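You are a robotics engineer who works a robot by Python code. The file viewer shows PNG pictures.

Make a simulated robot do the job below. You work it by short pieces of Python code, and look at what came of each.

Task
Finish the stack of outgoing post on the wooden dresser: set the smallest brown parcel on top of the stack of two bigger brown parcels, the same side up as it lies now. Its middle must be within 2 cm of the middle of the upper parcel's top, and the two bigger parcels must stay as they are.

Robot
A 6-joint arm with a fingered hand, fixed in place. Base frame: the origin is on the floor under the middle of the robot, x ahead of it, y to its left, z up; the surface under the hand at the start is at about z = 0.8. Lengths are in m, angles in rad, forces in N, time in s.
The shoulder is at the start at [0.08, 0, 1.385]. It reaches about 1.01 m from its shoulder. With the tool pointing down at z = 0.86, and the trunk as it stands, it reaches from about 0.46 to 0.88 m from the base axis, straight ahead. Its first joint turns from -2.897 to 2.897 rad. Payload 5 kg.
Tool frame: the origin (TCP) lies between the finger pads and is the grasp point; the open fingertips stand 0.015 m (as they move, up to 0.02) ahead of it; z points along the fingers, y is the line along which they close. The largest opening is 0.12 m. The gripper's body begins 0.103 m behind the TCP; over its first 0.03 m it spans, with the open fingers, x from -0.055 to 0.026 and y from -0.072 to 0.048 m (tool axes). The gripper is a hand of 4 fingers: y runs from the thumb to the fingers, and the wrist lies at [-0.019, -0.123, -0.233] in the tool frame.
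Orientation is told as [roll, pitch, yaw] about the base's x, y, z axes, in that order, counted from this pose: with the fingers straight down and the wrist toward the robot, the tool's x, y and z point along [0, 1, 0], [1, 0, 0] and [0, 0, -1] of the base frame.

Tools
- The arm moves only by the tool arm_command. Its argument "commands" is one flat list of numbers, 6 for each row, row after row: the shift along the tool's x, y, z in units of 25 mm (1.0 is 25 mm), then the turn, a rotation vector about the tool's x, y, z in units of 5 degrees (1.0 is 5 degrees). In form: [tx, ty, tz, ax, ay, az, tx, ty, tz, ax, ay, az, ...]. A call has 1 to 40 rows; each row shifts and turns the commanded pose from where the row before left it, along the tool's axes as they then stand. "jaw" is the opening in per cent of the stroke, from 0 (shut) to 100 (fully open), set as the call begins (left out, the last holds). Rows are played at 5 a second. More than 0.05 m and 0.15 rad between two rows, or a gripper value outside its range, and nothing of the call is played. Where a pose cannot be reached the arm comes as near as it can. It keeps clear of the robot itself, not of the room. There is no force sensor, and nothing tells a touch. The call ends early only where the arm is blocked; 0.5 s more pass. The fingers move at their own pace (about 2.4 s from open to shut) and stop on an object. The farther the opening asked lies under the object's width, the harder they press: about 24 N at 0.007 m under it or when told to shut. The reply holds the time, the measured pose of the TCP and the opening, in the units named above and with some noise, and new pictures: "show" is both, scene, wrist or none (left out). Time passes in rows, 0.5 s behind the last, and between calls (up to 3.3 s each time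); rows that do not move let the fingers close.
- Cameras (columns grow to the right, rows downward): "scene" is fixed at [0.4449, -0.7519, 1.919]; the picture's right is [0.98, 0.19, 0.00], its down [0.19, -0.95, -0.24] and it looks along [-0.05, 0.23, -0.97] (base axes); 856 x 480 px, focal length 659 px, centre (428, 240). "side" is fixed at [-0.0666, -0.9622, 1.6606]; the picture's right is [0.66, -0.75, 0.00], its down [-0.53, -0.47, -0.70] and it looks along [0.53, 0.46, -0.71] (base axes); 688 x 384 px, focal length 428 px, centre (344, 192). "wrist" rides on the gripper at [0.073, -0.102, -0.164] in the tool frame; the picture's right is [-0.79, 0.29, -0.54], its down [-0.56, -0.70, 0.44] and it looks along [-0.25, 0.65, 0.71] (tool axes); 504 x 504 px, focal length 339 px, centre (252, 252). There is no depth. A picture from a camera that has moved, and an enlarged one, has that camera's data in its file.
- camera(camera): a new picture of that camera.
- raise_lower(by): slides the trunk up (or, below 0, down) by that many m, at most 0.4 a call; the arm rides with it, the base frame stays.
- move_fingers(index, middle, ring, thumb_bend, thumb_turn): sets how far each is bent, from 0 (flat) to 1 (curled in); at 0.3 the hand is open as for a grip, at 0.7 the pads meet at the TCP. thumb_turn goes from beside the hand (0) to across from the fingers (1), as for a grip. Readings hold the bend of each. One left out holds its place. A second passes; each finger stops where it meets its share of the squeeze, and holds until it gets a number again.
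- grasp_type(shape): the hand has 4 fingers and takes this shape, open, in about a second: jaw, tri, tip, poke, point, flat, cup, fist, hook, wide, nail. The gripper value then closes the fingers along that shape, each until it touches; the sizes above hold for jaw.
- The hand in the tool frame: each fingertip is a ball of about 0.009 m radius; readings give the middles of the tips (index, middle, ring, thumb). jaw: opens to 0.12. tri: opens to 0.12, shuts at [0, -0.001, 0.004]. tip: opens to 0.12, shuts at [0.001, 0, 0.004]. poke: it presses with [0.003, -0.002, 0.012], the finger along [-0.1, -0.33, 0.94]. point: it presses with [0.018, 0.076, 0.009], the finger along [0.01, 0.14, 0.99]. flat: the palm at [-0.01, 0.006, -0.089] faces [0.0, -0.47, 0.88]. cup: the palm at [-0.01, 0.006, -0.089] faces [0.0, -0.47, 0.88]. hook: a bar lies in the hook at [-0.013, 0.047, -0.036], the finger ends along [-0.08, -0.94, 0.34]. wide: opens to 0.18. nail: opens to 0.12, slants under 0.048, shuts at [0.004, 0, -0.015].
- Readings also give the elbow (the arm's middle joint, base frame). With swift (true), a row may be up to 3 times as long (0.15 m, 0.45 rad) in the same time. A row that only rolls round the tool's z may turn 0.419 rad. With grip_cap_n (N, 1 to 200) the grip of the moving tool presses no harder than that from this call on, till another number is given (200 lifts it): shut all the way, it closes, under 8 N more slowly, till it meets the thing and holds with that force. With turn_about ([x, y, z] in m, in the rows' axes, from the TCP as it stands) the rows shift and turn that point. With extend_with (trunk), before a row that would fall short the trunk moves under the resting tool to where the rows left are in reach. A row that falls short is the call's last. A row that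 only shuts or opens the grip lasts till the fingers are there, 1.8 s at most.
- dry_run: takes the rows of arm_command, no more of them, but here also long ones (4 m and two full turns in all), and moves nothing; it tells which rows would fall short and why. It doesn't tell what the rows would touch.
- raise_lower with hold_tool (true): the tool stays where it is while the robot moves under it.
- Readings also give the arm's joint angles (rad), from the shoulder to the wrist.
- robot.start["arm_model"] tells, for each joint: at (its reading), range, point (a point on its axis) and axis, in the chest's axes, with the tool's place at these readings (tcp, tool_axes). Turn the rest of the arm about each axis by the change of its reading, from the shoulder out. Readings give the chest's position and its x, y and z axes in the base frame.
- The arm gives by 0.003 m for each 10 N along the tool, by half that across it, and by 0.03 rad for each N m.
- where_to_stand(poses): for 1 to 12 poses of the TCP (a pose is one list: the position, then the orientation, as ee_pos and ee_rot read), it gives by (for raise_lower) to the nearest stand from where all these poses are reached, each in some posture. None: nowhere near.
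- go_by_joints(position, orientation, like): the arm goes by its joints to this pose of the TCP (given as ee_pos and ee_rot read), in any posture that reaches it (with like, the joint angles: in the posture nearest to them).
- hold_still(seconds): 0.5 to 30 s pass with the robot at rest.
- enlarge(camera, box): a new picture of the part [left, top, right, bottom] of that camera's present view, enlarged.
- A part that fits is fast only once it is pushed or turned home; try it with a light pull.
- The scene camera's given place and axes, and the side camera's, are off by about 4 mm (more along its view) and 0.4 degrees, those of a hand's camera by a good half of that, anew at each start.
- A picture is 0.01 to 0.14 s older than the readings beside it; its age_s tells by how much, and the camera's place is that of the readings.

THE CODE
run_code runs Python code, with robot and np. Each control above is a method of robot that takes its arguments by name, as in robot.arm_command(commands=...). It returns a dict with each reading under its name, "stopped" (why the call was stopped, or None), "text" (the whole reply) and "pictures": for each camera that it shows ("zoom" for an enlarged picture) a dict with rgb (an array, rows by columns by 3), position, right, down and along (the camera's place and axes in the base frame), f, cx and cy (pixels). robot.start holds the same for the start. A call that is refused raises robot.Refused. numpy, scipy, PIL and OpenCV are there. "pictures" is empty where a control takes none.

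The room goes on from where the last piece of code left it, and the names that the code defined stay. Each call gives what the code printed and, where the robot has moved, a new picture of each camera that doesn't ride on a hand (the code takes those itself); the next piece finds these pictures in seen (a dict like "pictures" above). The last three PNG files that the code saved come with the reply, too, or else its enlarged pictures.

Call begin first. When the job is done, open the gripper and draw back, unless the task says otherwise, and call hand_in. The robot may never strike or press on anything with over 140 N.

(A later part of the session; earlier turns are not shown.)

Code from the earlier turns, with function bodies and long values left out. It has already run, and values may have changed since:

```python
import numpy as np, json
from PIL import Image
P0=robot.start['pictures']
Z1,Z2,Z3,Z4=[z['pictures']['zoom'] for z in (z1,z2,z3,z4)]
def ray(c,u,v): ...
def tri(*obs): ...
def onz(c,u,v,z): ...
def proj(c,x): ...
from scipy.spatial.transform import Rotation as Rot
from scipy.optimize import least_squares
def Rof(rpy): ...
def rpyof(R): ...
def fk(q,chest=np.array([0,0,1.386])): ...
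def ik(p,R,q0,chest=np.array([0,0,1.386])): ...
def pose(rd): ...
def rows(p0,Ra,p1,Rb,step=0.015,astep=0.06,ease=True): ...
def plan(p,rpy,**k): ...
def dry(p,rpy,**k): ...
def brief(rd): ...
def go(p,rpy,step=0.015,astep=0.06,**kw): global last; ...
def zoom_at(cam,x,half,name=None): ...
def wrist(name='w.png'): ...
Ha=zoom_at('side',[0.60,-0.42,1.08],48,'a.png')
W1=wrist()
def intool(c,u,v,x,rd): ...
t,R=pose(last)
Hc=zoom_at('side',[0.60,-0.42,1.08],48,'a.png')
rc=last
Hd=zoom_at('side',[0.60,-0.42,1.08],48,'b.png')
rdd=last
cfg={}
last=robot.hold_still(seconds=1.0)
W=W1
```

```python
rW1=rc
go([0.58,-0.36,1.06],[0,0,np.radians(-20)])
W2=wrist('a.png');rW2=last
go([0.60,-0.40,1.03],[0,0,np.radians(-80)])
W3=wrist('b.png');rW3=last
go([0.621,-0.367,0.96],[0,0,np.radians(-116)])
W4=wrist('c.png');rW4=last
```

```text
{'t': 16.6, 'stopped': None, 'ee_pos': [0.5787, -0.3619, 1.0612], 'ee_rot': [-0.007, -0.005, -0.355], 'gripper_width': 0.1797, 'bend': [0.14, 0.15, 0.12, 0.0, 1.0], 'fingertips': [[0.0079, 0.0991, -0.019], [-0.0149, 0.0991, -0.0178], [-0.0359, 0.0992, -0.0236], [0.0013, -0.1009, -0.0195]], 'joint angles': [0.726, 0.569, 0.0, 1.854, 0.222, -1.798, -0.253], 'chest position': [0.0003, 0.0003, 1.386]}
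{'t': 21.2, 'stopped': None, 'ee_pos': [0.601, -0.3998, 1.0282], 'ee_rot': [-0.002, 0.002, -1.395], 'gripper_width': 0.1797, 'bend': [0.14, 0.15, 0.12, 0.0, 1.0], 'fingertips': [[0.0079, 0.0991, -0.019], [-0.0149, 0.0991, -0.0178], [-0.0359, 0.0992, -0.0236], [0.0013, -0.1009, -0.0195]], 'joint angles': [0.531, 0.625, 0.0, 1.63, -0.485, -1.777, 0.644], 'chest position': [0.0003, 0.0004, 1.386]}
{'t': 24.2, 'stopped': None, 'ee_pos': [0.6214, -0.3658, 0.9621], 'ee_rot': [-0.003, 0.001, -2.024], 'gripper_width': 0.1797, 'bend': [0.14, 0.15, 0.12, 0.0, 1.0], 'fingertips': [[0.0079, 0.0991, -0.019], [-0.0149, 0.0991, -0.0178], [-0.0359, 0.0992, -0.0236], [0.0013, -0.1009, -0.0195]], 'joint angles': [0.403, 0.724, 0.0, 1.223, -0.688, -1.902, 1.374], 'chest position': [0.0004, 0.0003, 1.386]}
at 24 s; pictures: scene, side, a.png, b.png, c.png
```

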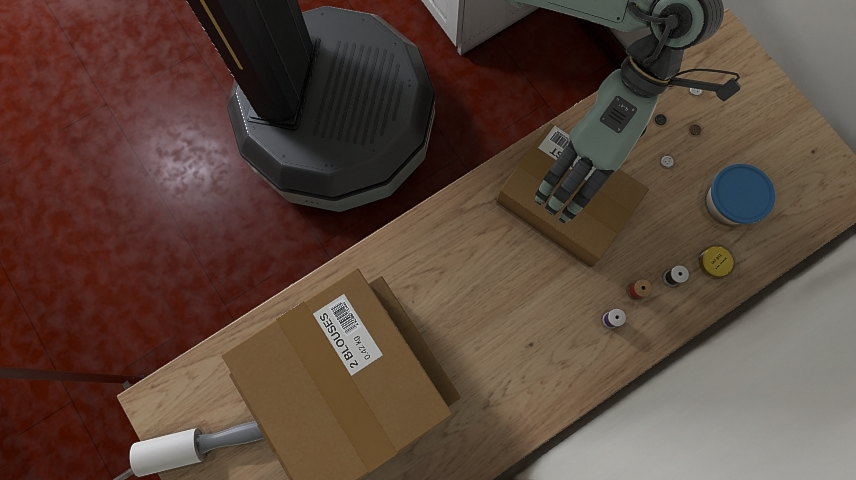

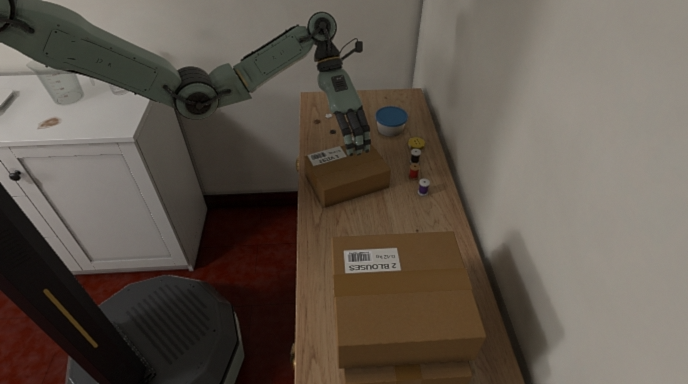

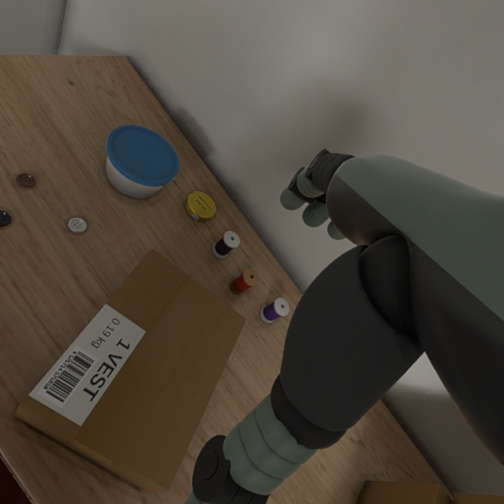

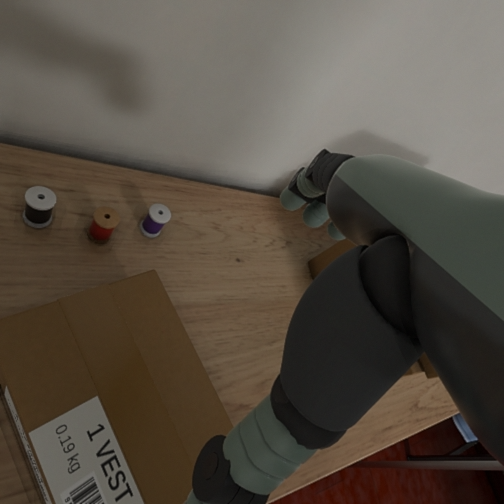

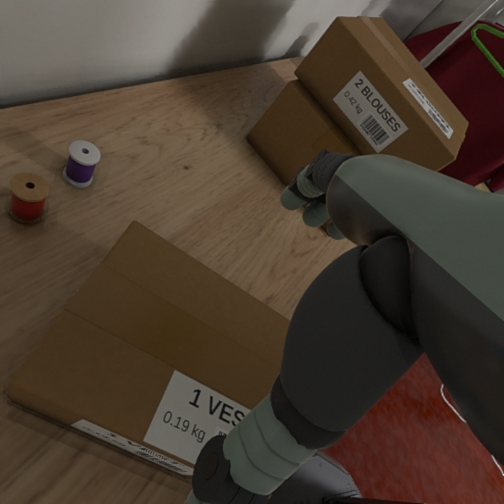

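```python
import cv2
Z5=zoom_at('scene',[0.76,-0.50,0.82],50);Z6=zoom_at('side',[0.76,-0.50,0.82],36)
Image.fromarray(Z5['rgb']).save('a.png');Image.fromarray(Z6['rgb']).save('b.png')
W0=P0['wrist']
def sub(c,u,v,win=4):
    g=cv2.cvtColor(c['rgb'],cv2.COLOR_RGB2GRAY).astype(np.float32)
    p=np.array([[[u,v]]],np.float32)
    cv2.cornerSubPix(g,p,(win,win),(-1,-1),(3,40,0.01))
    return p[0,0]
obs={
'lab1':[(Z1,366,66),(Z2,162,136),(W0,27,448),(W2,29,395)],
'lab2':[(Z1,489,148),(Z2,287,101),(W0,110,383),(W2,105,305),(W3,29,433),(W4,144,441)],
'lab3':[(Z1,448,206),(Z2,312,140),(W0,133,416),(W2,145,332),(W1,76,368),(W3,98,396),(W4,174,370)],
'lab4':[(Z1,323,121),(Z2,185,176),(W0,52,486),(W2,81,425)],
'sl1':[(Z3,426,92),(Z4,193,81),(W4,452,137)][:2],
'sl2':[(Z3,507,218),(Z4,314,75)],
'sl3':[(Z3,441,262),(Z4,324,126)],
'sl4':[(Z3,361,133),(Z4,197,132)],
}
for k,v in obs.items():
    obs[k]=[(c,*sub(c,u,vv)) for c,u,vv in v]
    print(k,[(u,vv,np.round(o[1:],1)) for (c,u,vv),o in zip(v,obs[k])])
Zh=zoom_at('scene',[0.58,-0.43,0.98],50,'c.png')
t,R=pose(last)
print([proj(Zh,t+R@np.array(f)) for f in last['fingertips']])
```

```text
lab1 [(366, 66, array([364. ,  63.8], dtype=float32)), (162, 136, array([160.2, 134.8], dtype=float32)), (27, 448, array([ 26.4, 446.6], dtype=float32)), (29, 395, array([ 28. , 394.5], dtype=float32))]
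lab2 [(489, 148, array([489.2, 147.6], dtype=float32)), (287, 101, array([285.6, 100.3], dtype=float32)), (110, 383, array([110.1, 382.9], dtype=float32)), (105, 305, array([105.1, 303.3], dtype=float32)), (29, 433, array([ 27.2, 433.7], dtype=float32)), (144, 441, array([146.6, 443.8], dtype=float32))]
lab3 [(448, 206, array([447.4, 205.3], dtype=float32)), (312, 140, array([312. , 139.5], dtype=float32)), (133, 416, array([133.4, 415.6], dtype=float32)), (145, 332, array([145.6, 331.2], dtype=float32)), (76, 368, array([ 76.3, 367.5], dtype=float32)), (98, 396, array([ 96.9, 395.3], dtype=float32)), (174, 370, array([174.6, 369.4], dtype=float32))]
lab4 [(323, 121, array([321.6, 120.1], dtype=float32)), (185, 176, array([184.5, 176. ], dtype=float32)), (52, 486, array([ 53.7, 486.3], dtype=float32)), (81, 425, array([ 80.4, 425.7], dtype=float32))]
sl1 [(426, 92, array([425.2,  91.1], dtype=float32)), (193, 81, array([193.1,  80.5], dtype=float32))]
sl2 [(507, 218, array([506.4, 218.5], dtype=float32)), (314, 75, array([313.5,  74.5], dtype=float32))]
sl3 [(441, 262, array([441. , 262.2], dtype=float32)), (324, 126, array([323. , 125.3], dtype=float32))]
sl4 [(361, 133, array([360.5, 132.8], dtype=float32)), (197, 132, array([196.8, 131.7], dtype=float32))]
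[array([435.0342, 331.5719]), array([373.2985, 289.6764]), array([320.3075, 245.1532]), array([ 772.0318, -162.7294])]
at 24 s; pictures: a.png, b.png, c.png
```

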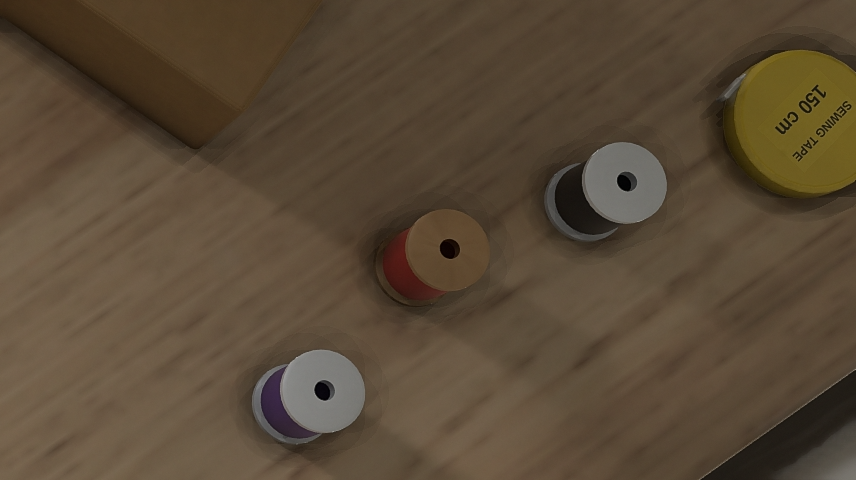

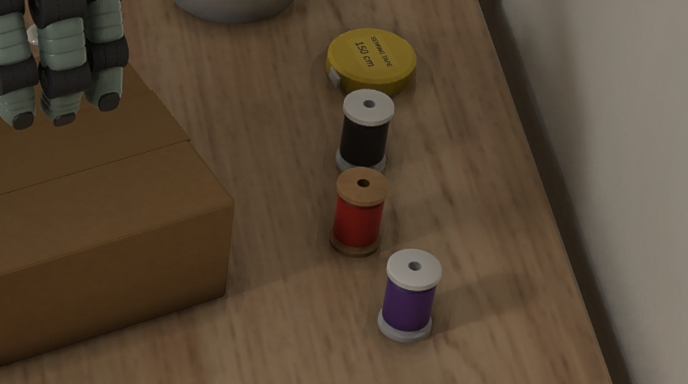

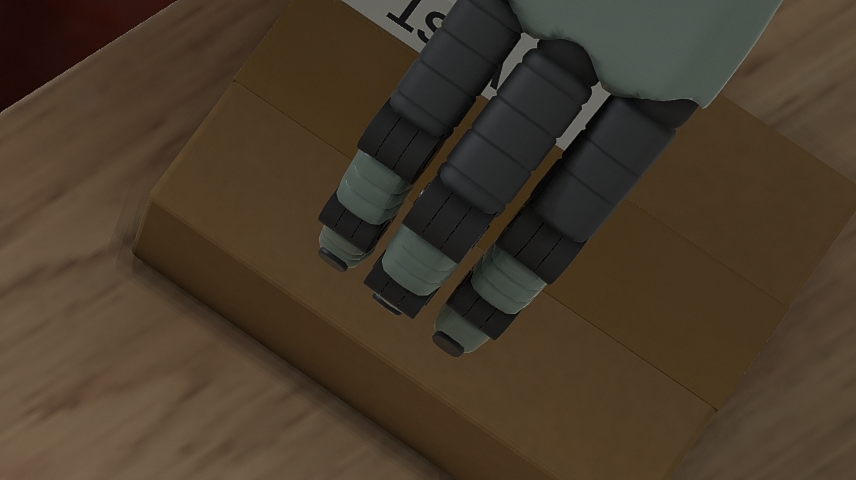

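```python
obs['spK']=[(Z5,626.5,181),(Z6,369,103.5),(W0,240,343),(W2,232,239),(W1,135.5,195),(W3,40.5,197)]
obs['spR']=[(Z5,449.5,248),(Z6,363,183),(W2,249.5,277.5),(W1,178,231.5),(W3,107,216),(W4,31,185)]
obs['spP']=[(Z5,324,390),(Z6,414.5,266),(W2,282,306),(W1,224.5,249.5),(W3,160.5,212),(W4,85.5,151)]
obs['bW']=[(Z1,648,155),(Z2,344,70),(W0,118,303.5),(W2,77,225)]
obs['bB']=[(Z1,719,75),(Z2,314,15),(W0,94,261),(W2,26,180)]
obs['sB']=[(Z3,650,342),(Z4,443,37),(W4,337,17)]
fixed=[]
t,R=pose(rW4)
for f,uv,uv2 in zip(rW4['fingertips'][:3],[(461,326),(398,285),(343,243)],[(104,88),(61,103),(18,104)]):
    fixed.append((t+R@np.array(f),Zh,*uv));fixed.append((t+R@np.array(f),Z6,*uv2))
t,R=pose(rdd)
fixed.append((t+R@np.array(rdd['fingertips'][3]),Hd,221,273));fixed.append((t+R@np.array(rdd['fingertips'][2]),Hd,476,305))
def kind(c):
    if np.allclose(c['position'],P0['scene']['position'],atol=1e-3): return 0
    if np.allclose(c['position'],P0['side']['position'],atol=1e-3): return 1
    return 2
def corr(c,x):
    k=kind(c);d=x[6*k:6*k+6]
    M=np.array([c['right'],c['down'],c['along']]).T
    M2=M@Rot.from_rotvec(d[3:]).as_matrix()
    o=dict(c);o['position']=np.array(c['position'])+M@d[:3];o['right'],o['down'],o['along']=M2.T
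    return o
names=list(obs)
def res(x):
    out=[]
    for i,n in enumerate(names):
        X=x[18+3*i:21+3*i]
        for c,u,v in obs[n]:
            out+=list((proj(corr(c,x),X)-[u,v])/(1.5))
    for X,c,u,v in fixed:
        out+=list((proj(corr(c,x),X)-[u,v])/(c['f']*0.0015))
    sg=np.r_[[.004,.004,.006,.007,.007,.007]*2,[.0025,.0025,.003,.004,.004,.004]]
    return np.r_[out,x[:18]/sg]
x0=np.r_[np.zeros(18),np.concatenate([tri(*obs[n])[0] for n in names])]
s=least_squares(res,x0,loss='soft_l1');X=s.x
print(X[:18].reshape(3,6),np.sqrt(np.mean(s.fun**2)),np.abs(s.fun).max())
for i,n in enumerate(names): print(n,X[18+3*i:21+3*i])
C=lambda c:corr(c,X)
for n,o in [('A',[(Z1,356,58),(Z2,150,139)]),('B',[(Z1,602,226),(Z2,392,73),(W1,32,259),(W2,152,250),(W0,165,343)]),('C',[(Z1,474,401),(Z2,481,190),(W1,192,288),(W2,245,321),(W3,154,269),(W4,135,220)]),('D',[(Z1,225,231),(Z2,226,270)]),('Db',[(Z1,218,257),(Z2,227,336)]),('Cb',[(Z1,457,422),(Z2,476,258)]),
   ('sA',[(Z3,457,39),(Z4,166,50)]),('sB',[(Z3,650,342),(Z4,443,37)]),('sD',[(Z3,171,220),(Z4,181,298)])]:
    print(n,*tri(*[(C(c),u,v) for c,u,v in o]))
```

```text
[[ 0.0012 -0.0015  0.0016 -0.0045 -0.0086 -0.0057]
 [-0.0029  0.0025  0.0017  0.0019  0.     -0.0004]
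 [ 0.      0.      0.0015  0.0008  0.0016  0.0014]] 0.4684920872926397 2.514797297945582
lab1 [ 0.5596 -0.2681  0.8704]
lab2 [ 0.6505 -0.3102  0.8703]
lab3 [ 0.6296 -0.3559  0.8699]
lab4 [ 0.5382 -0.3137  0.8708]
sl1 [ 0.2968 -0.6376  1.0105]
sl2 [ 0.3677 -0.7085  1.0103]
sl3 [ 0.3322 -0.7442  1.0101]
sl4 [ 0.2612 -0.6731  1.0105]
spK [ 0.8075 -0.4739  0.8417]
spR [ 0.7507 -0.5093  0.8418]
spP [ 0.7153 -0.566   0.8417]
bW [ 0.7746 -0.265   0.8021]
bB [ 0.8174 -0.1945  0.8011]
sB [ 0.4748 -0.7667  1.008 ]
A [ 0.5544 -0.2622  0.8656] [0.00022693398674452083, 0.00022693398674457002]
B [ 0.731  -0.3486  0.8675] [0.000653864634302348, 0.000639430031808092, 0.0018602643005422212, 0.001230194189248461, 0.0015217274331274417]
C [ 0.6681 -0.4823  0.8681] [0.002428562528800896, 0.0011178599512309039, 0.0006231013508345432, 0.0019029092535784848, 0.002681194293291542, 0.0009472799309862163]
D [ 0.4887 -0.4016  0.8699] [0.00042017040627995834, 0.00042017040627993145]
Db [ 0.4901 -0.3982  0.8004] [0.0004398697105151371, 0.00043986971051508954]
Cb [ 0.6708 -0.4818  0.7992] [0.00012836386425391642, 0.0001283638642541072]
sA [ 0.3086 -0.5975  1.006 ] [0.0009654043626507948, 0.0009654043626509438]
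sB [ 0.4746 -0.7669  1.0089] [0.0005962154821550822, 0.0005962154821551127]
sD [ 0.1526 -0.7533  1.007 ] [0.00016117372850959214, 0.00016117372850945615]
at 24 s; pictures: none, as the robot has not moved
```

```python
def boxpts(c,yaw,L,Wd,z0,z1):
    a=np.array([np.cos(yaw),np.sin(yaw),0]);b=np.array([-np.sin(yaw),np.cos(yaw),0])
    return [np.array([c[0],c[1],z])+a*sx*L/2+b*sy*Wd/2 for z in (z1,z0) for sx,sy in [(-1,1),(1,1),(1,-1),(-1,-1)]]
def overlay(cam,pts,name,sc=1.5,gain=1.6):
    c=C(cam);im=np.clip(cam['rgb']*gain,0,255).astype(np.uint8);im=cv2.resize(im,None,fx=sc,fy=sc,interpolation=cv2.INTER_CUBIC)
    uv=[(proj(c,p)+.5)*sc-.5 for p in pts]
    for i,j in [(0,1),(1,2),(2,3),(3,0),(4,5),(5,6),(6,7),(7,4),(0,4),(1,5),(2,6),(3,7)]:
        cv2.line(im,tuple((uv[i]*16).astype(int).tolist()),tuple((uv[j]*16).astype(int).tolist()),(0,255,255),1,cv2.LINE_AA,4)
    Image.fromarray(im).save(name)
bp=boxpts([0.6105,-0.3737],np.radians(-24.8),0.2,0.15,0.8,0.87)
overlay(Z1,bp,'a.png');overlay(Z2,bp,'b.png');overlay(W2,bp,'c.png',sc=2)
```

```text
at 24 s; pictures: a.png, b.png, c.png
```

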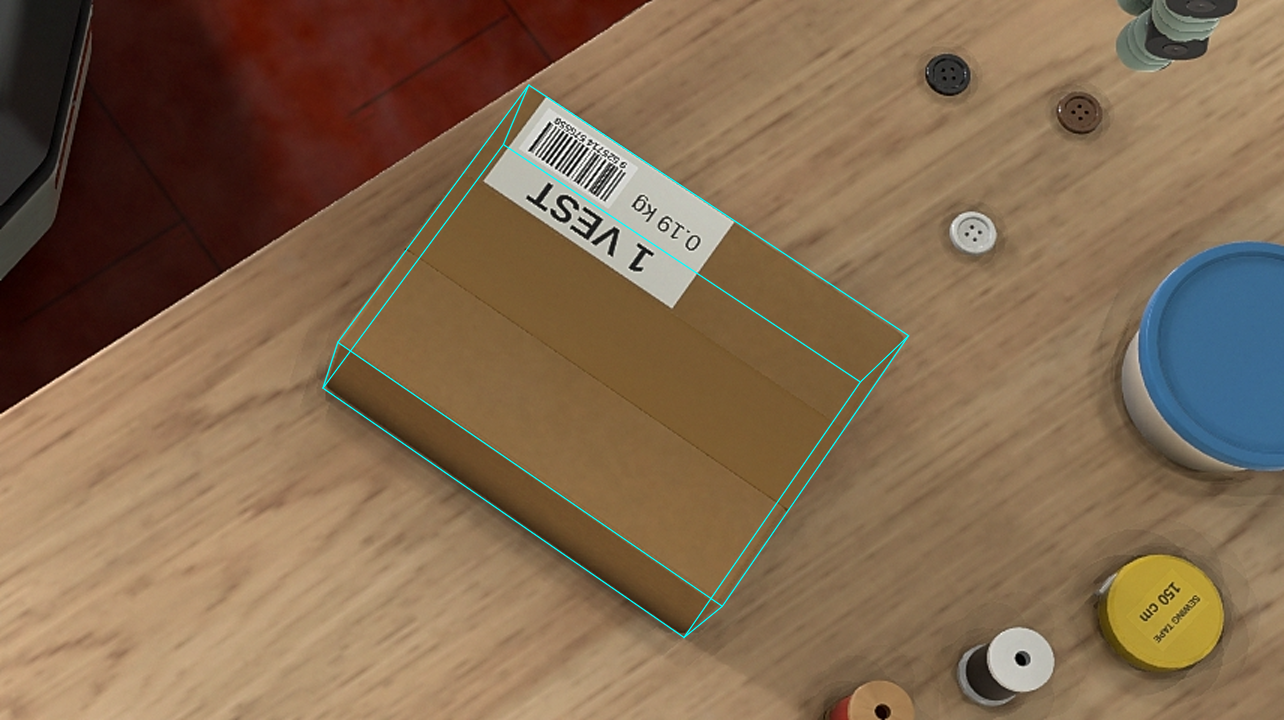

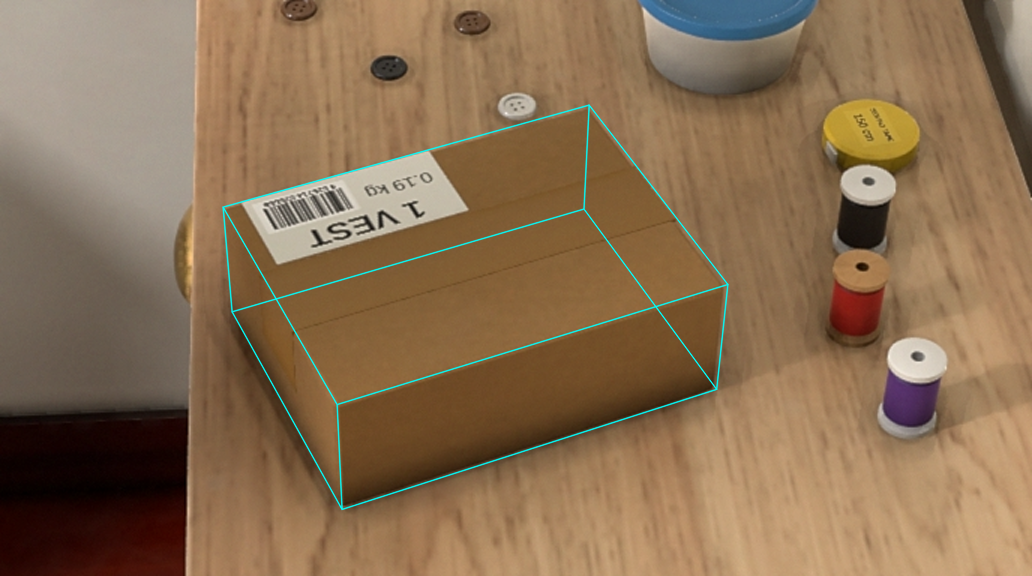

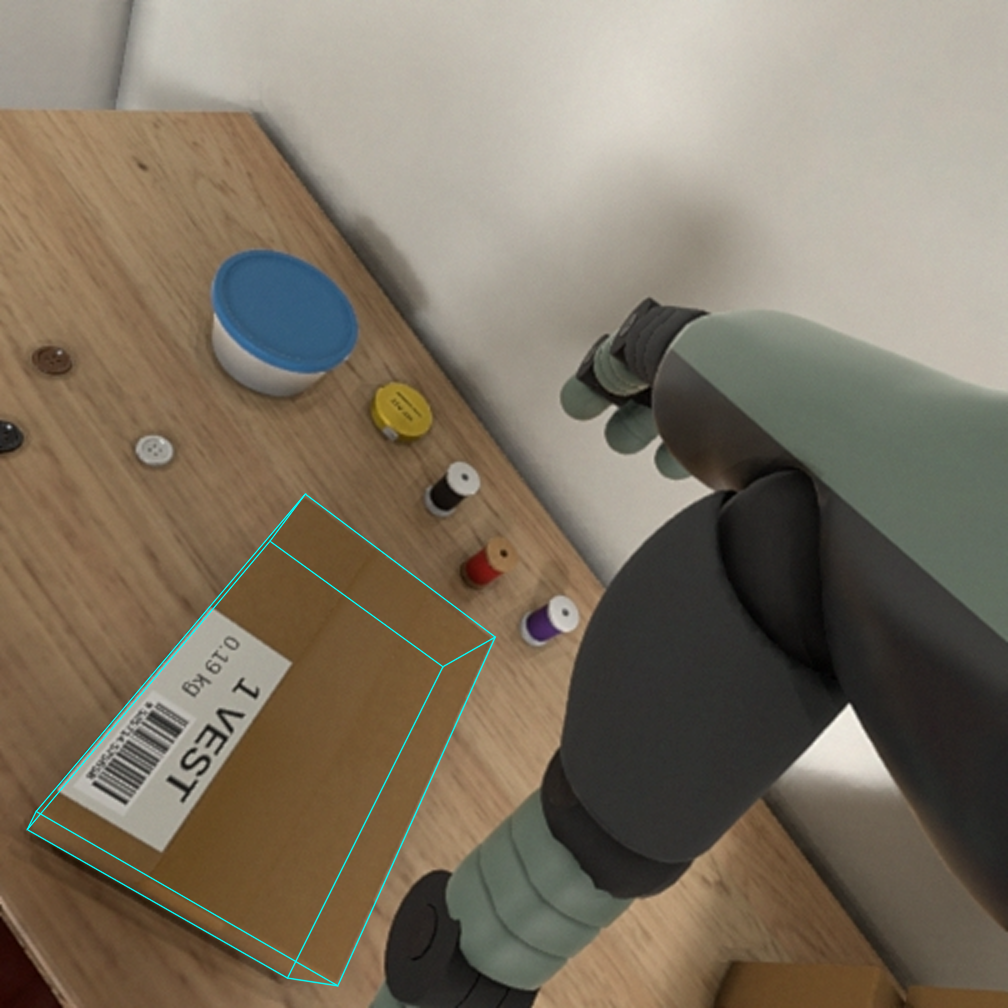

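```python
yawg=np.radians(-114.8);th=np.radians(3)
def Rg(yaw): return Rof([0,0,yaw])@Rot.from_rotvec([th,0,0]).as_matrix()
ux=np.array([np.cos(yawg+np.pi/2),np.sin(yawg+np.pi/2),0]);uy=np.array([np.cos(yawg),np.sin(yawg),0])
bc=np.array([0.610,-0.3737,0.870])
pg=bc-0.012*uy+0.005*ux
print(pg,rpyof(Rg(yawg)))
dry([pg[0],pg[1],0.84],rpyof(Rg(yawg)))
go([pg[0],pg[1],0.875],rpyof(Rg(yawg)),step=0.01)
last=robot.hold_still(seconds=0.5);brief(last)
def tips_in_box(rd):
    t,R=pose(rd)
    for f in rd['fingertips']:
        d=t+R@np.array(f)-bc;print(np.array([d@ux,d@uy,d[2]]))
tips_in_box(last)
Za=zoom_at('scene',[0.60,-0.40,0.87],70,'a.png');Zb=zoom_at('side',[0.61,-0.37,0.88],40,'b.png');Wc=wrist('c.png')
```

```text
[ 0.6196 -0.3649  0.87  ] [ 0.      0.0524 -2.0036]
12 every row is in reach
fingertips at the last pose, as now bent (base frame): [[0.585, -0.46, 0.853], [0.565, -0.45, 0.852], [0.544, -0.442, 0.857], [0.661, -0.275, 0.864]]
{'t': 27.1, 'stopped': None, 'ee_pos': [0.6192, -0.3672, 0.8745], 'ee_rot': [0.001, 0.052, -2.005], 'gripper_width': 0.1797, 'bend': [0.14, 0.15, 0.12, 0.0, 1.0], 'fingertips': [[0.0079, 0.0991, -0.019], [-0.0149, 0.0991, -0.0178], [-0.0359, 0.0992, -0.0236], [0.0013, -0.1009, -0.0195]], 'joint angles': [0.426, 0.67, 0.0, 1.084, -0.602, -1.726, 1.477], 'chest position': [0.0003, 0.0003, 1.386]}
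{'t': 27.6, 'stopped': None, 'ee_pos': [0.6192, -0.3673, 0.8745], 'ee_rot': [0.001, 0.052, -2.005], 'gripper_width': 0.1797, 'bend': [0.14, 0.15, 0.12, 0.0, 1.0], 'fingertips': [[0.0079, 0.0991, -0.019], [-0.0149, 0.0991, -0.0178], [-0.0359, 0.0992, -0.0236], [0.0013, -0.1009, -0.0195]], 'joint angles': [0.426, 0.67, 0.0, 1.084, -0.602, -1.726, 1.477], 'chest position': [0.0003, 0.0003, 1.386]}
[0.0134 0.0903 0.0183]
[-0.0094  0.0902  0.0171]
[-0.0304  0.0906  0.0229]
[ 0.0071 -0.1094  0.0292]
at 28 s; pictures: scene, side, a.png, b.png, c.png
```

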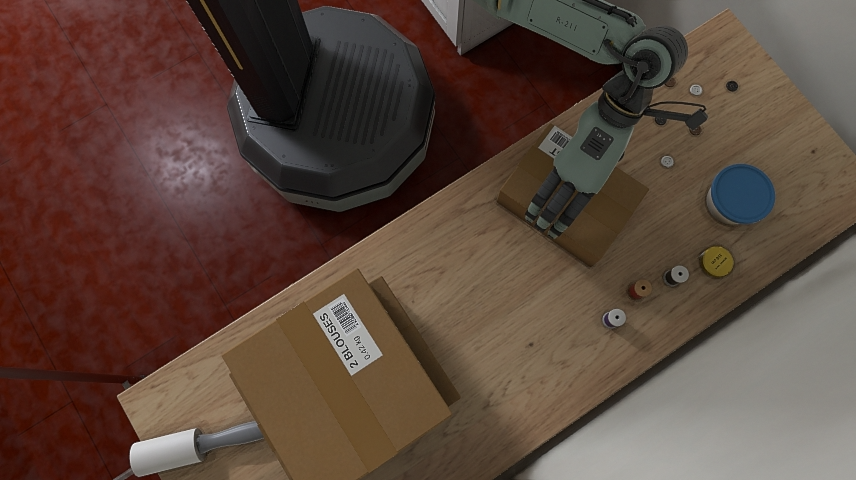

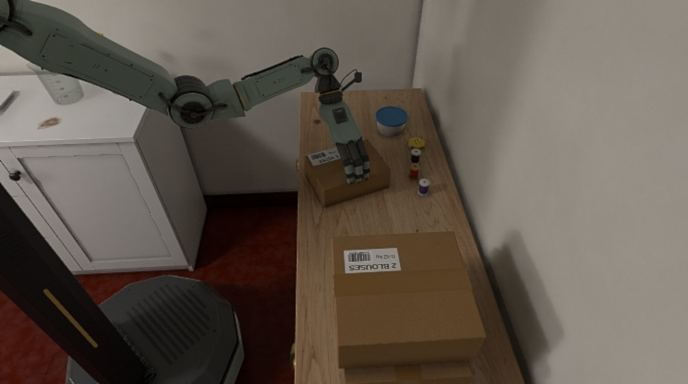

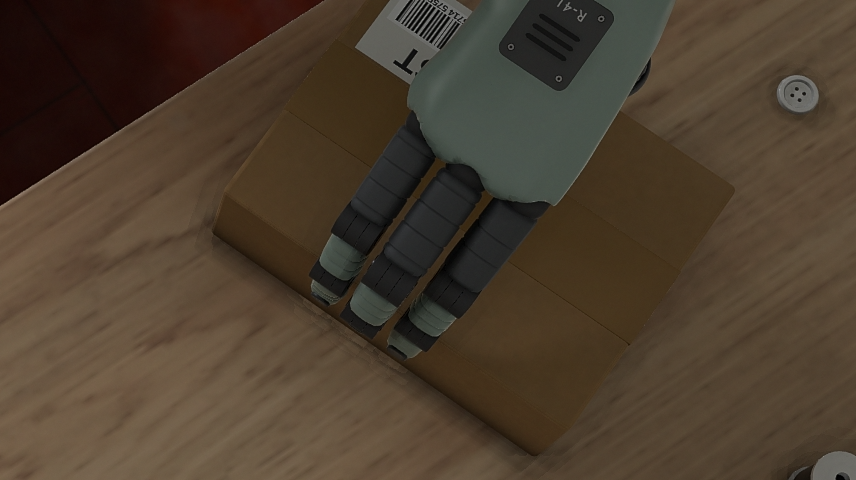

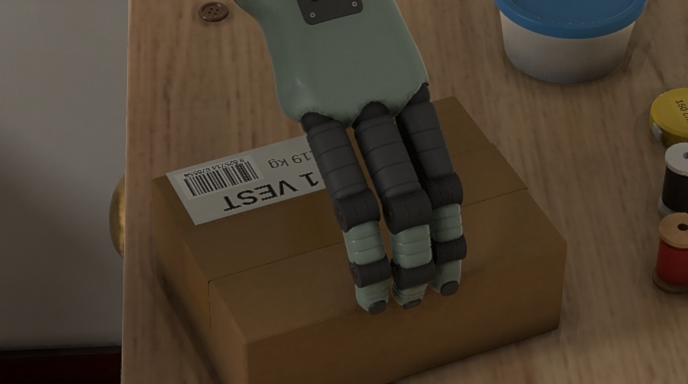

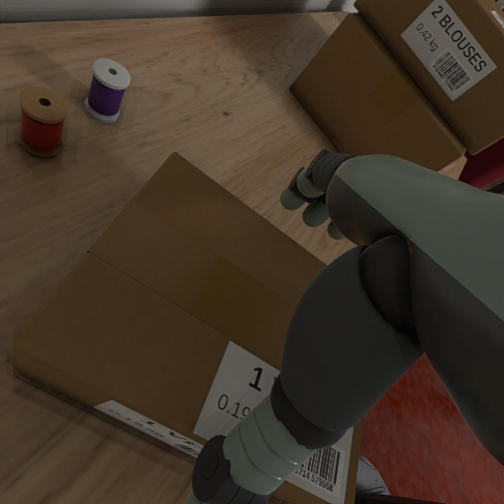

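```python
t,R=pose(last)
for f in last['fingertips'][:3]: print(proj(C(Za),t+R@np.array(f)),proj(C(Zb),t+R@np.array(f)))
for a,b in [((404,342),(444,283)),((326,289),(372,298))]:
    p,e=tri((C(Za),*a),(C(Zb),*b));d=p-bc;print('seen tip',np.array([d@ux,d@uy,d[2]]),e)
def shift(d,step=0.005,**kw):
    global last
    t,R=pose(last)
    rw=rows(t,R,t+np.array(d),R,step=step)
    last=robot.arm_command(commands=[float(x) for x in rw.ravel()],**kw);brief(last);return last
shift(-0.001*uy+np.array([0,0,-0.021]),step=0.004)
tips_in_box(last)
Za=zoom_at('scene',[0.60,-0.40,0.87],70,'a.png');Zb=zoom_at('side',[0.61,-0.37,0.88],40,'b.png');Wc=wrist('c.png')
```

```text
[405.2979 341.952 ] [445.8999 277.02  ]
[364.5908 314.6348] [408.0244 290.1247]
[328.9433 286.5616] [373.2848 293.639 ]
seen tip [0.013  0.089  0.0129] [6.930138683712374e-05, 6.930138683726287e-05]
seen tip [-0.0311  0.0914  0.0205] [0.00031671741463459125, 0.0003167174146344237]
{'t': 29.4, 'stopped': None, 'ee_pos': [0.6204, -0.366, 0.8545], 'ee_rot': [0.001, 0.052, -2.005], 'gripper_width': 0.1797, 'bend': [0.14, 0.15, 0.12, 0.0, 1.0], 'fingertips': [[0.0079, 0.0991, -0.019], [-0.0149, 0.0991, -0.0178], [-0.0359, 0.0992, -0.0236], [0.0013, -0.1009, -0.0195]], 'joint angles': [0.424, 0.667, 0.0, 1.031, -0.597, -1.682, 1.508], 'chest position': [0.0003, 0.0002, 1.386]}
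[ 0.014   0.0886 -0.0017]
[-0.0088  0.0885 -0.0029]
[-0.0298  0.0889  0.0029]
[ 0.0076 -0.1111  0.0092]
at 29 s; pictures: scene, side, a.png, b.png, c.png
```

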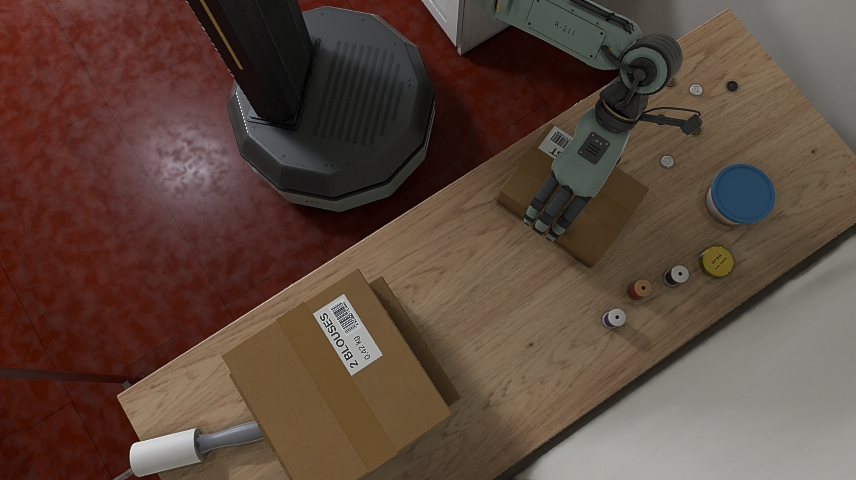

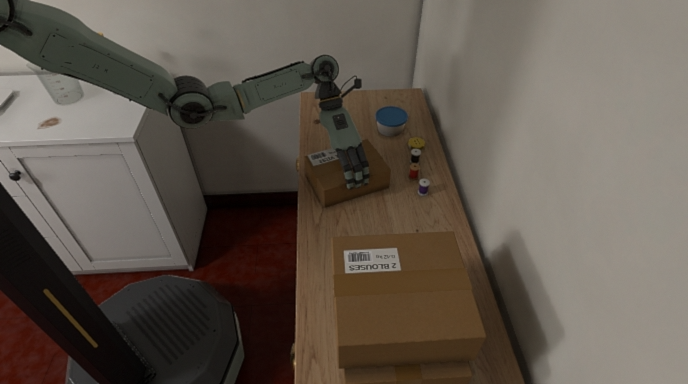

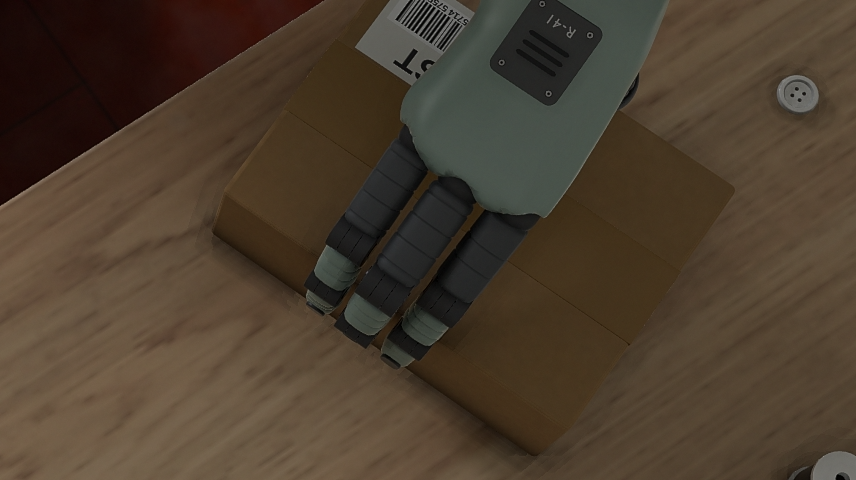

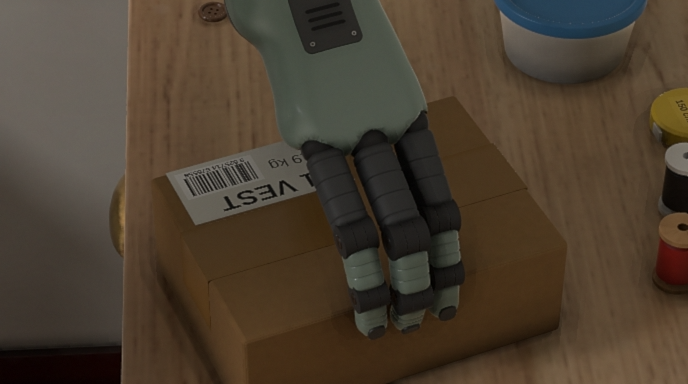

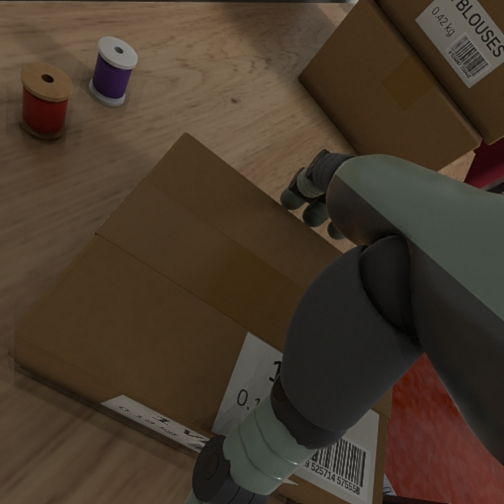

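```python
shift(-0.003*uy+np.array([0,0,-0.012]),step=0.003)
tips_in_box(last)
Wa=wrist('a.png')
last=robot.arm_command(commands=[0]*6*10,jaw=60,grip_cap_n=2);brief(last);tips_in_box(last)
print(last['text'])
Za=zoom_at('scene',[0.60,-0.40,0.87],70,'b.png');Wc=wrist('c.png')
```

```text
{'t': 31.2, 'stopped': None, 'ee_pos': [0.6197, -0.3631, 0.8428], 'ee_rot': [-0.002, 0.05, -2.005], 'gripper_width': 0.1802, 'bend': [0.14, 0.15, 0.12, 0.0, 1.0], 'fingertips': [[0.0086, 0.0982, -0.0198], [-0.0149, 0.0991, -0.0178], [-0.0359, 0.0992, -0.0236], [0.0013, -0.1009, -0.0195]], 'joint angles': [0.419, 0.665, 0.0, 0.998, -0.597, -1.656, 1.532], 'chest position': [0.0002, 0.0003, 1.386]}
[ 0.0129  0.0854 -0.0123]
[-0.0106  0.0862 -0.0143]
[-0.0316  0.0865 -0.0085]
[ 0.0058 -0.1135 -0.0027]
{'t': 33.9, 'stopped': None, 'ee_pos': [0.6196, -0.3628, 0.8432], 'ee_rot': [-0.002, 0.05, -2.004], 'gripper_width': 0.1717, 'bend': [0.15, 0.18, 0.16, 0.0, 1.0], 'fingertips': [[0.0078, 0.097, -0.018], [-0.0138, 0.0952, -0.0125], [-0.0361, 0.0943, -0.0162], [-0.0001, -0.0947, -0.0144]], 'joint angles': [0.419, 0.665, 0.0, 1.0, -0.597, -1.656, 1.531], 'chest position': [0.0001, 0.0003, 1.386]}
[ 0.0119  0.0839 -0.0137]
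[-0.0097  0.0818 -0.019 ]
[-0.032   0.0811 -0.0153]
[ 0.0041 -0.1078 -0.0077]
t: 33.9
ee_pos: [0.6196, -0.3628, 0.8432]
ee_rot: [-0.002, 0.05, -2.004]
gripper_width: 0.1717
shape: wide
bend: [0.15, 0.18, 0.16, 0.0, 1.0]
fingertips: [[0.0078, 0.097, -0.018], [-0.0138, 0.0952, -0.0125], [-0.0361, 0.0943, -0.0162], [-0.0001, -0.0947, -0.0144]]
joint angles: [0.419, 0.665, 0.0, 1.0, -0.597, -1.656, 1.531]
elbow: [0.339, -0.1134, 1.0854]
joints allow a turn about the tool's z of: [0.349, -2.793]
trunk travel left (down, up): [-0.664, 0.176]
chest position: [0.0001, 0.0003, 1.386]
chest axes: [[1.0, 0.0, 0.0001], [0.0, 1.0, 0.0001], [-0.0001, -0.0001, 1.0]]
at 34 s; pictures: scene, side, a.png, b.png, c.png
```

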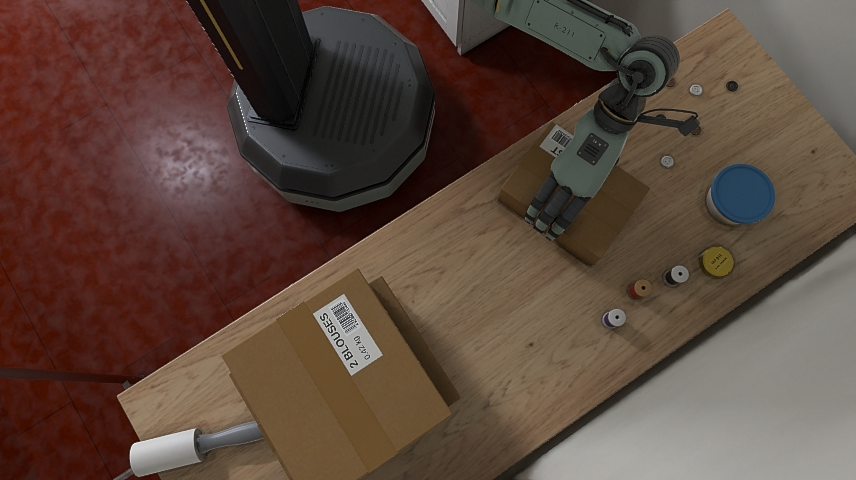

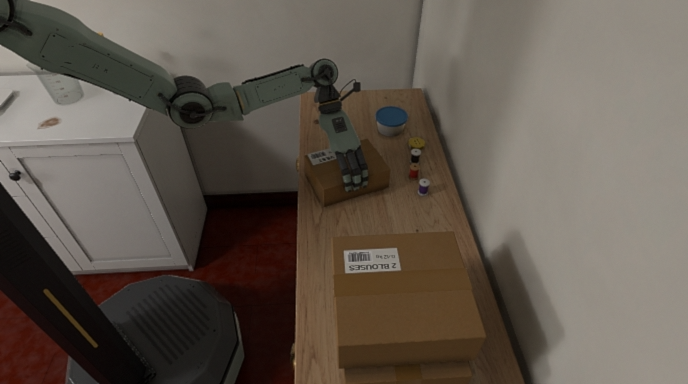

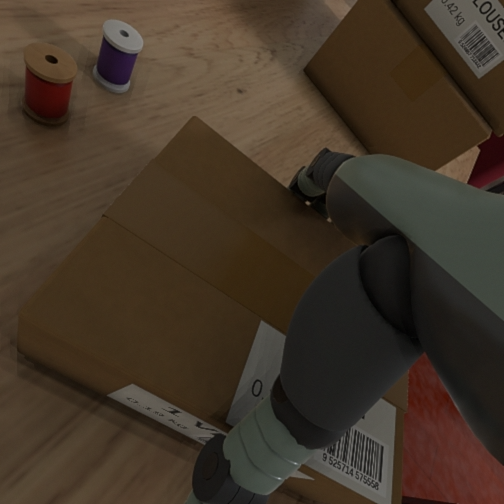

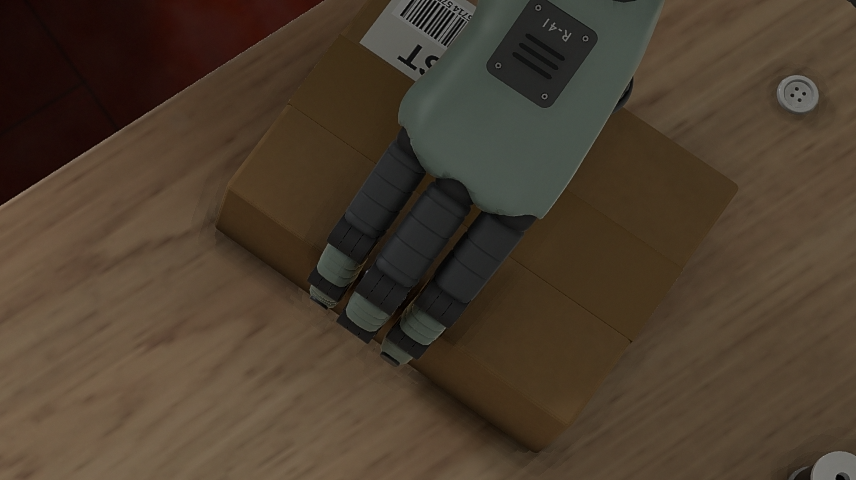

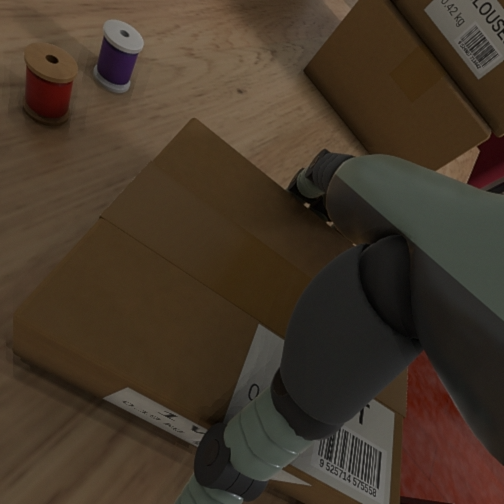

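```python
last=robot.hold_still(seconds=1.0);brief(last);tips_in_box(last)
Wc=wrist('c.png')
zw=robot.enlarge(camera='wrist',box=[120,344,300,504])['pictures']['zoom']
Image.fromarray(np.clip(zw['rgb']*2.0,0,255).astype(np.uint8)).save('b.png')
```

```text
{'t': 34.9, 'stopped': None, 'ee_pos': [0.6196, -0.3629, 0.8432], 'ee_rot': [0.001, 0.049, -2.005], 'gripper_width': 0.1718, 'bend': [0.15, 0.18, 0.16, 0.0, 1.0], 'fingertips': [[0.0078, 0.097, -0.018], [-0.0138, 0.0952, -0.0125], [-0.0361, 0.0943, -0.0162], [-0.0001, -0.0947, -0.0144]], 'joint angles': [0.419, 0.665, 0.0, 1.0, -0.597, -1.656, 1.531], 'chest position': [0.0, 0.0003, 1.386]}
[ 0.0118  0.0839 -0.0136]
[-0.0098  0.0818 -0.019 ]
[-0.0321  0.0811 -0.0153]
[ 0.0042 -0.1077 -0.0078]
at 35 s; pictures: scene, side, c.png, b.png
```

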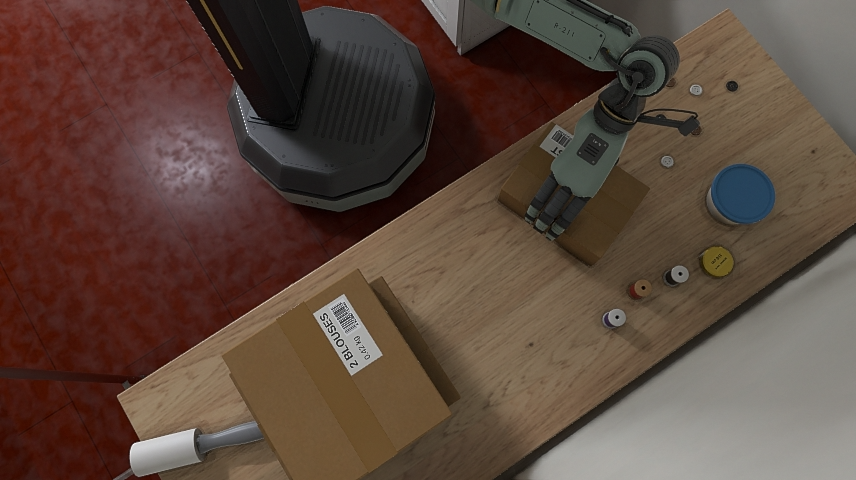

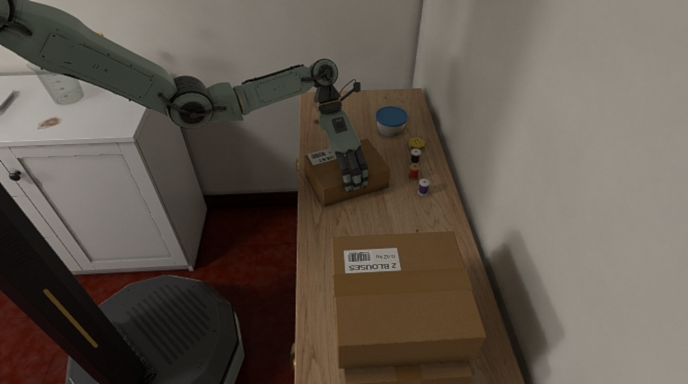

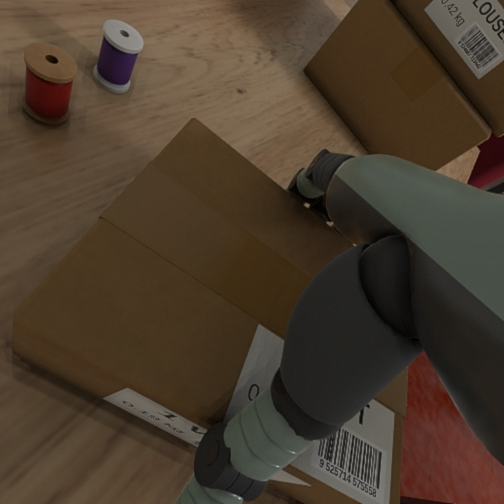

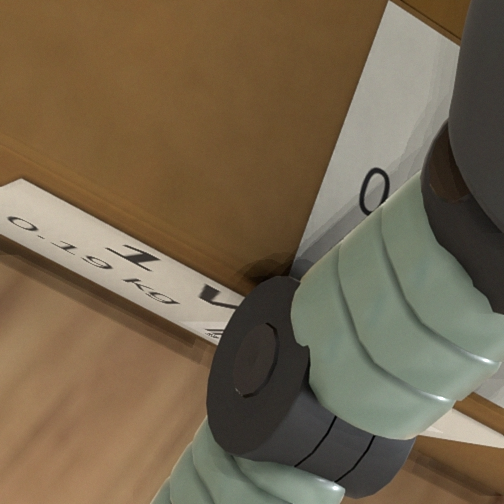

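```python
last=robot.arm_command(commands=[0]*6*4,jaw=100,grip_cap_n=200);brief(last)
shift(0.003*uy+np.array([0,0,0.002]),step=0.003)
shift([0,0,0.12],step=0.012)
go([0.60,-0.42,1.02],[0,0,np.radians(-49)])
last=robot.arm_command(commands=[0]*6*6,jaw=69);brief(last)
cfg['w69']=(last,zoom_at('side',[0.60,-0.42,1.08],48,'a.png'))
last=robot.move_fingers(index=0.05,middle=0.05,ring=0.05);last=robot.hold_still(seconds=1.0);brief(last)
cfg['f05']=(last,zoom_at('side',[0.60,-0.42,1.08],48,'b.png'))
last=robot.move_fingers(index=0.19,middle=0.21,ring=0.19);last=robot.hold_still(seconds=1.0);brief(last)
cfg['f2']=(last,zoom_at('side',[0.60,-0.42,1.08],48,'c.png'))
```

```text
{'t': 36.7, 'stopped': None, 'ee_pos': [0.6198, -0.3628, 0.8426], 'ee_rot': [-0.001, 0.051, -2.005], 'gripper_width': 0.1791, 'bend': [0.14, 0.16, 0.14, 0.0, 1.0], 'fingertips': [[0.0076, 0.0981, -0.0188], [-0.0148, 0.0982, -0.0174], [-0.0359, 0.098, -0.0199], [0.0, -0.1003, -0.0181]], 'joint angles': [0.419, 0.665, 0.0, 0.998, -0.597, -1.656, 1.532], 'chest position': [0.0003, 0.0002, 1.386]}
{'t': 37.6, 'stopped': None, 'ee_pos': [0.62, -0.3656, 0.8433], 'ee_rot': [-0.001, 0.051, -2.005], 'gripper_width': 0.1792, 'bend': [0.14, 0.15, 0.12, 0.0, 1.0], 'fingertips': [[0.0073, 0.0992, -0.0188], [-0.0148, 0.0999, -0.0186], [-0.0364, 0.0999, -0.0232], [0.0003, -0.1008, -0.0189]], 'joint angles': [0.424, 0.663, 0.0, 1.005, -0.595, -1.658, 1.525], 'chest position': [0.0003, 0.0002, 1.386]}
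{'t': 40.5, 'stopped': None, 'ee_pos': [0.6191, -0.3648, 0.9636], 'ee_rot': [-0.001, 0.051, -2.005], 'gripper_width': 0.1785, 'bend': [0.14, 0.15, 0.12, 0.0, 1.0], 'fingertips': [[0.0073, 0.0992, -0.0188], [-0.0148, 0.0999, -0.0186], [-0.0364, 0.0999, -0.0232], [0.0003, -0.1008, -0.0189]], 'joint angles': [0.422, 0.716, 0.0, 1.267, -0.635, -1.915, 1.342], 'chest position': [0.0003, 0.0003, 1.386]}
{'t': 45.5, 'stopped': None, 'ee_pos': [0.6012, -0.4195, 1.0205], 'ee_rot': [0.004, 0.001, -0.859], 'gripper_width': 0.1785, 'bend': [0.14, 0.15, 0.12, 0.0, 1.0], 'fingertips': [[0.0073, 0.0992, -0.0188], [-0.0148, 0.0999, -0.0186], [-0.0364, 0.0999, -0.0232], [0.0003, -0.1008, -0.0189]], 'joint angles': [0.674, 0.586, 0.0, 1.672, -0.108, -1.621, 0.143], 'chest position': [0.0004, 0.0001, 1.386]}
{'t': 48.1, 'stopped': None, 'ee_pos': [0.6011, -0.4194, 1.0208], 'ee_rot': [0.002, 0.001, -0.858], 'gripper_width': 0.1246, 'bend': [0.3, 0.29, 0.29, 0.35, 0.97], 'fingertips': [[0.0077, 0.0713, 0.0032], [-0.0142, 0.0708, 0.0036], [-0.0362, 0.0716, -0.0009], [-0.0003, -0.0722, 0.0006]], 'joint angles': [0.672, 0.586, 0.0, 1.674, -0.108, -1.621, 0.145], 'chest position': [0.0003, 0.0002, 1.386]}
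{'t': 50.4, 'stopped': None, 'ee_pos': [0.6011, -0.4194, 1.0208], 'ee_rot': [0.002, 0.001, -0.858], 'gripper_width': 0.167, 'bend': [0.06, 0.06, 0.05, 0.32, 1.0], 'fingertips': [[0.0143, 0.1081, -0.0218], [-0.0147, 0.1173, -0.0138], [-0.0403, 0.1109, -0.022], [-0.0003, -0.0722, 0.0006]], 'joint angles': [0.672, 0.586, 0.0, 1.674, -0.108, -1.621, 0.145], 'chest position': [0.0003, 0.0002, 1.386]}
{'t': 52.7, 'stopped': None, 'ee_pos': [0.6011, -0.4194, 1.0208], 'ee_rot': [0.002, 0.001, -0.858], 'gripper_width': 0.145, 'bend': [0.19, 0.21, 0.19, 0.14, 1.0], 'fingertips': [[0.0097, 0.0885, -0.0053], [-0.0135, 0.0885, 0.001], [-0.0384, 0.0891, -0.0069], [-0.0003, -0.0722, 0.0006]], 'joint angles': [0.672, 0.586, 0.0, 1.674, -0.108, -1.621, 0.145], 'chest position': [0.0003, 0.0002, 1.386]}
at 53 s; pictures: scene, side, a.png, b.png, c.png
```

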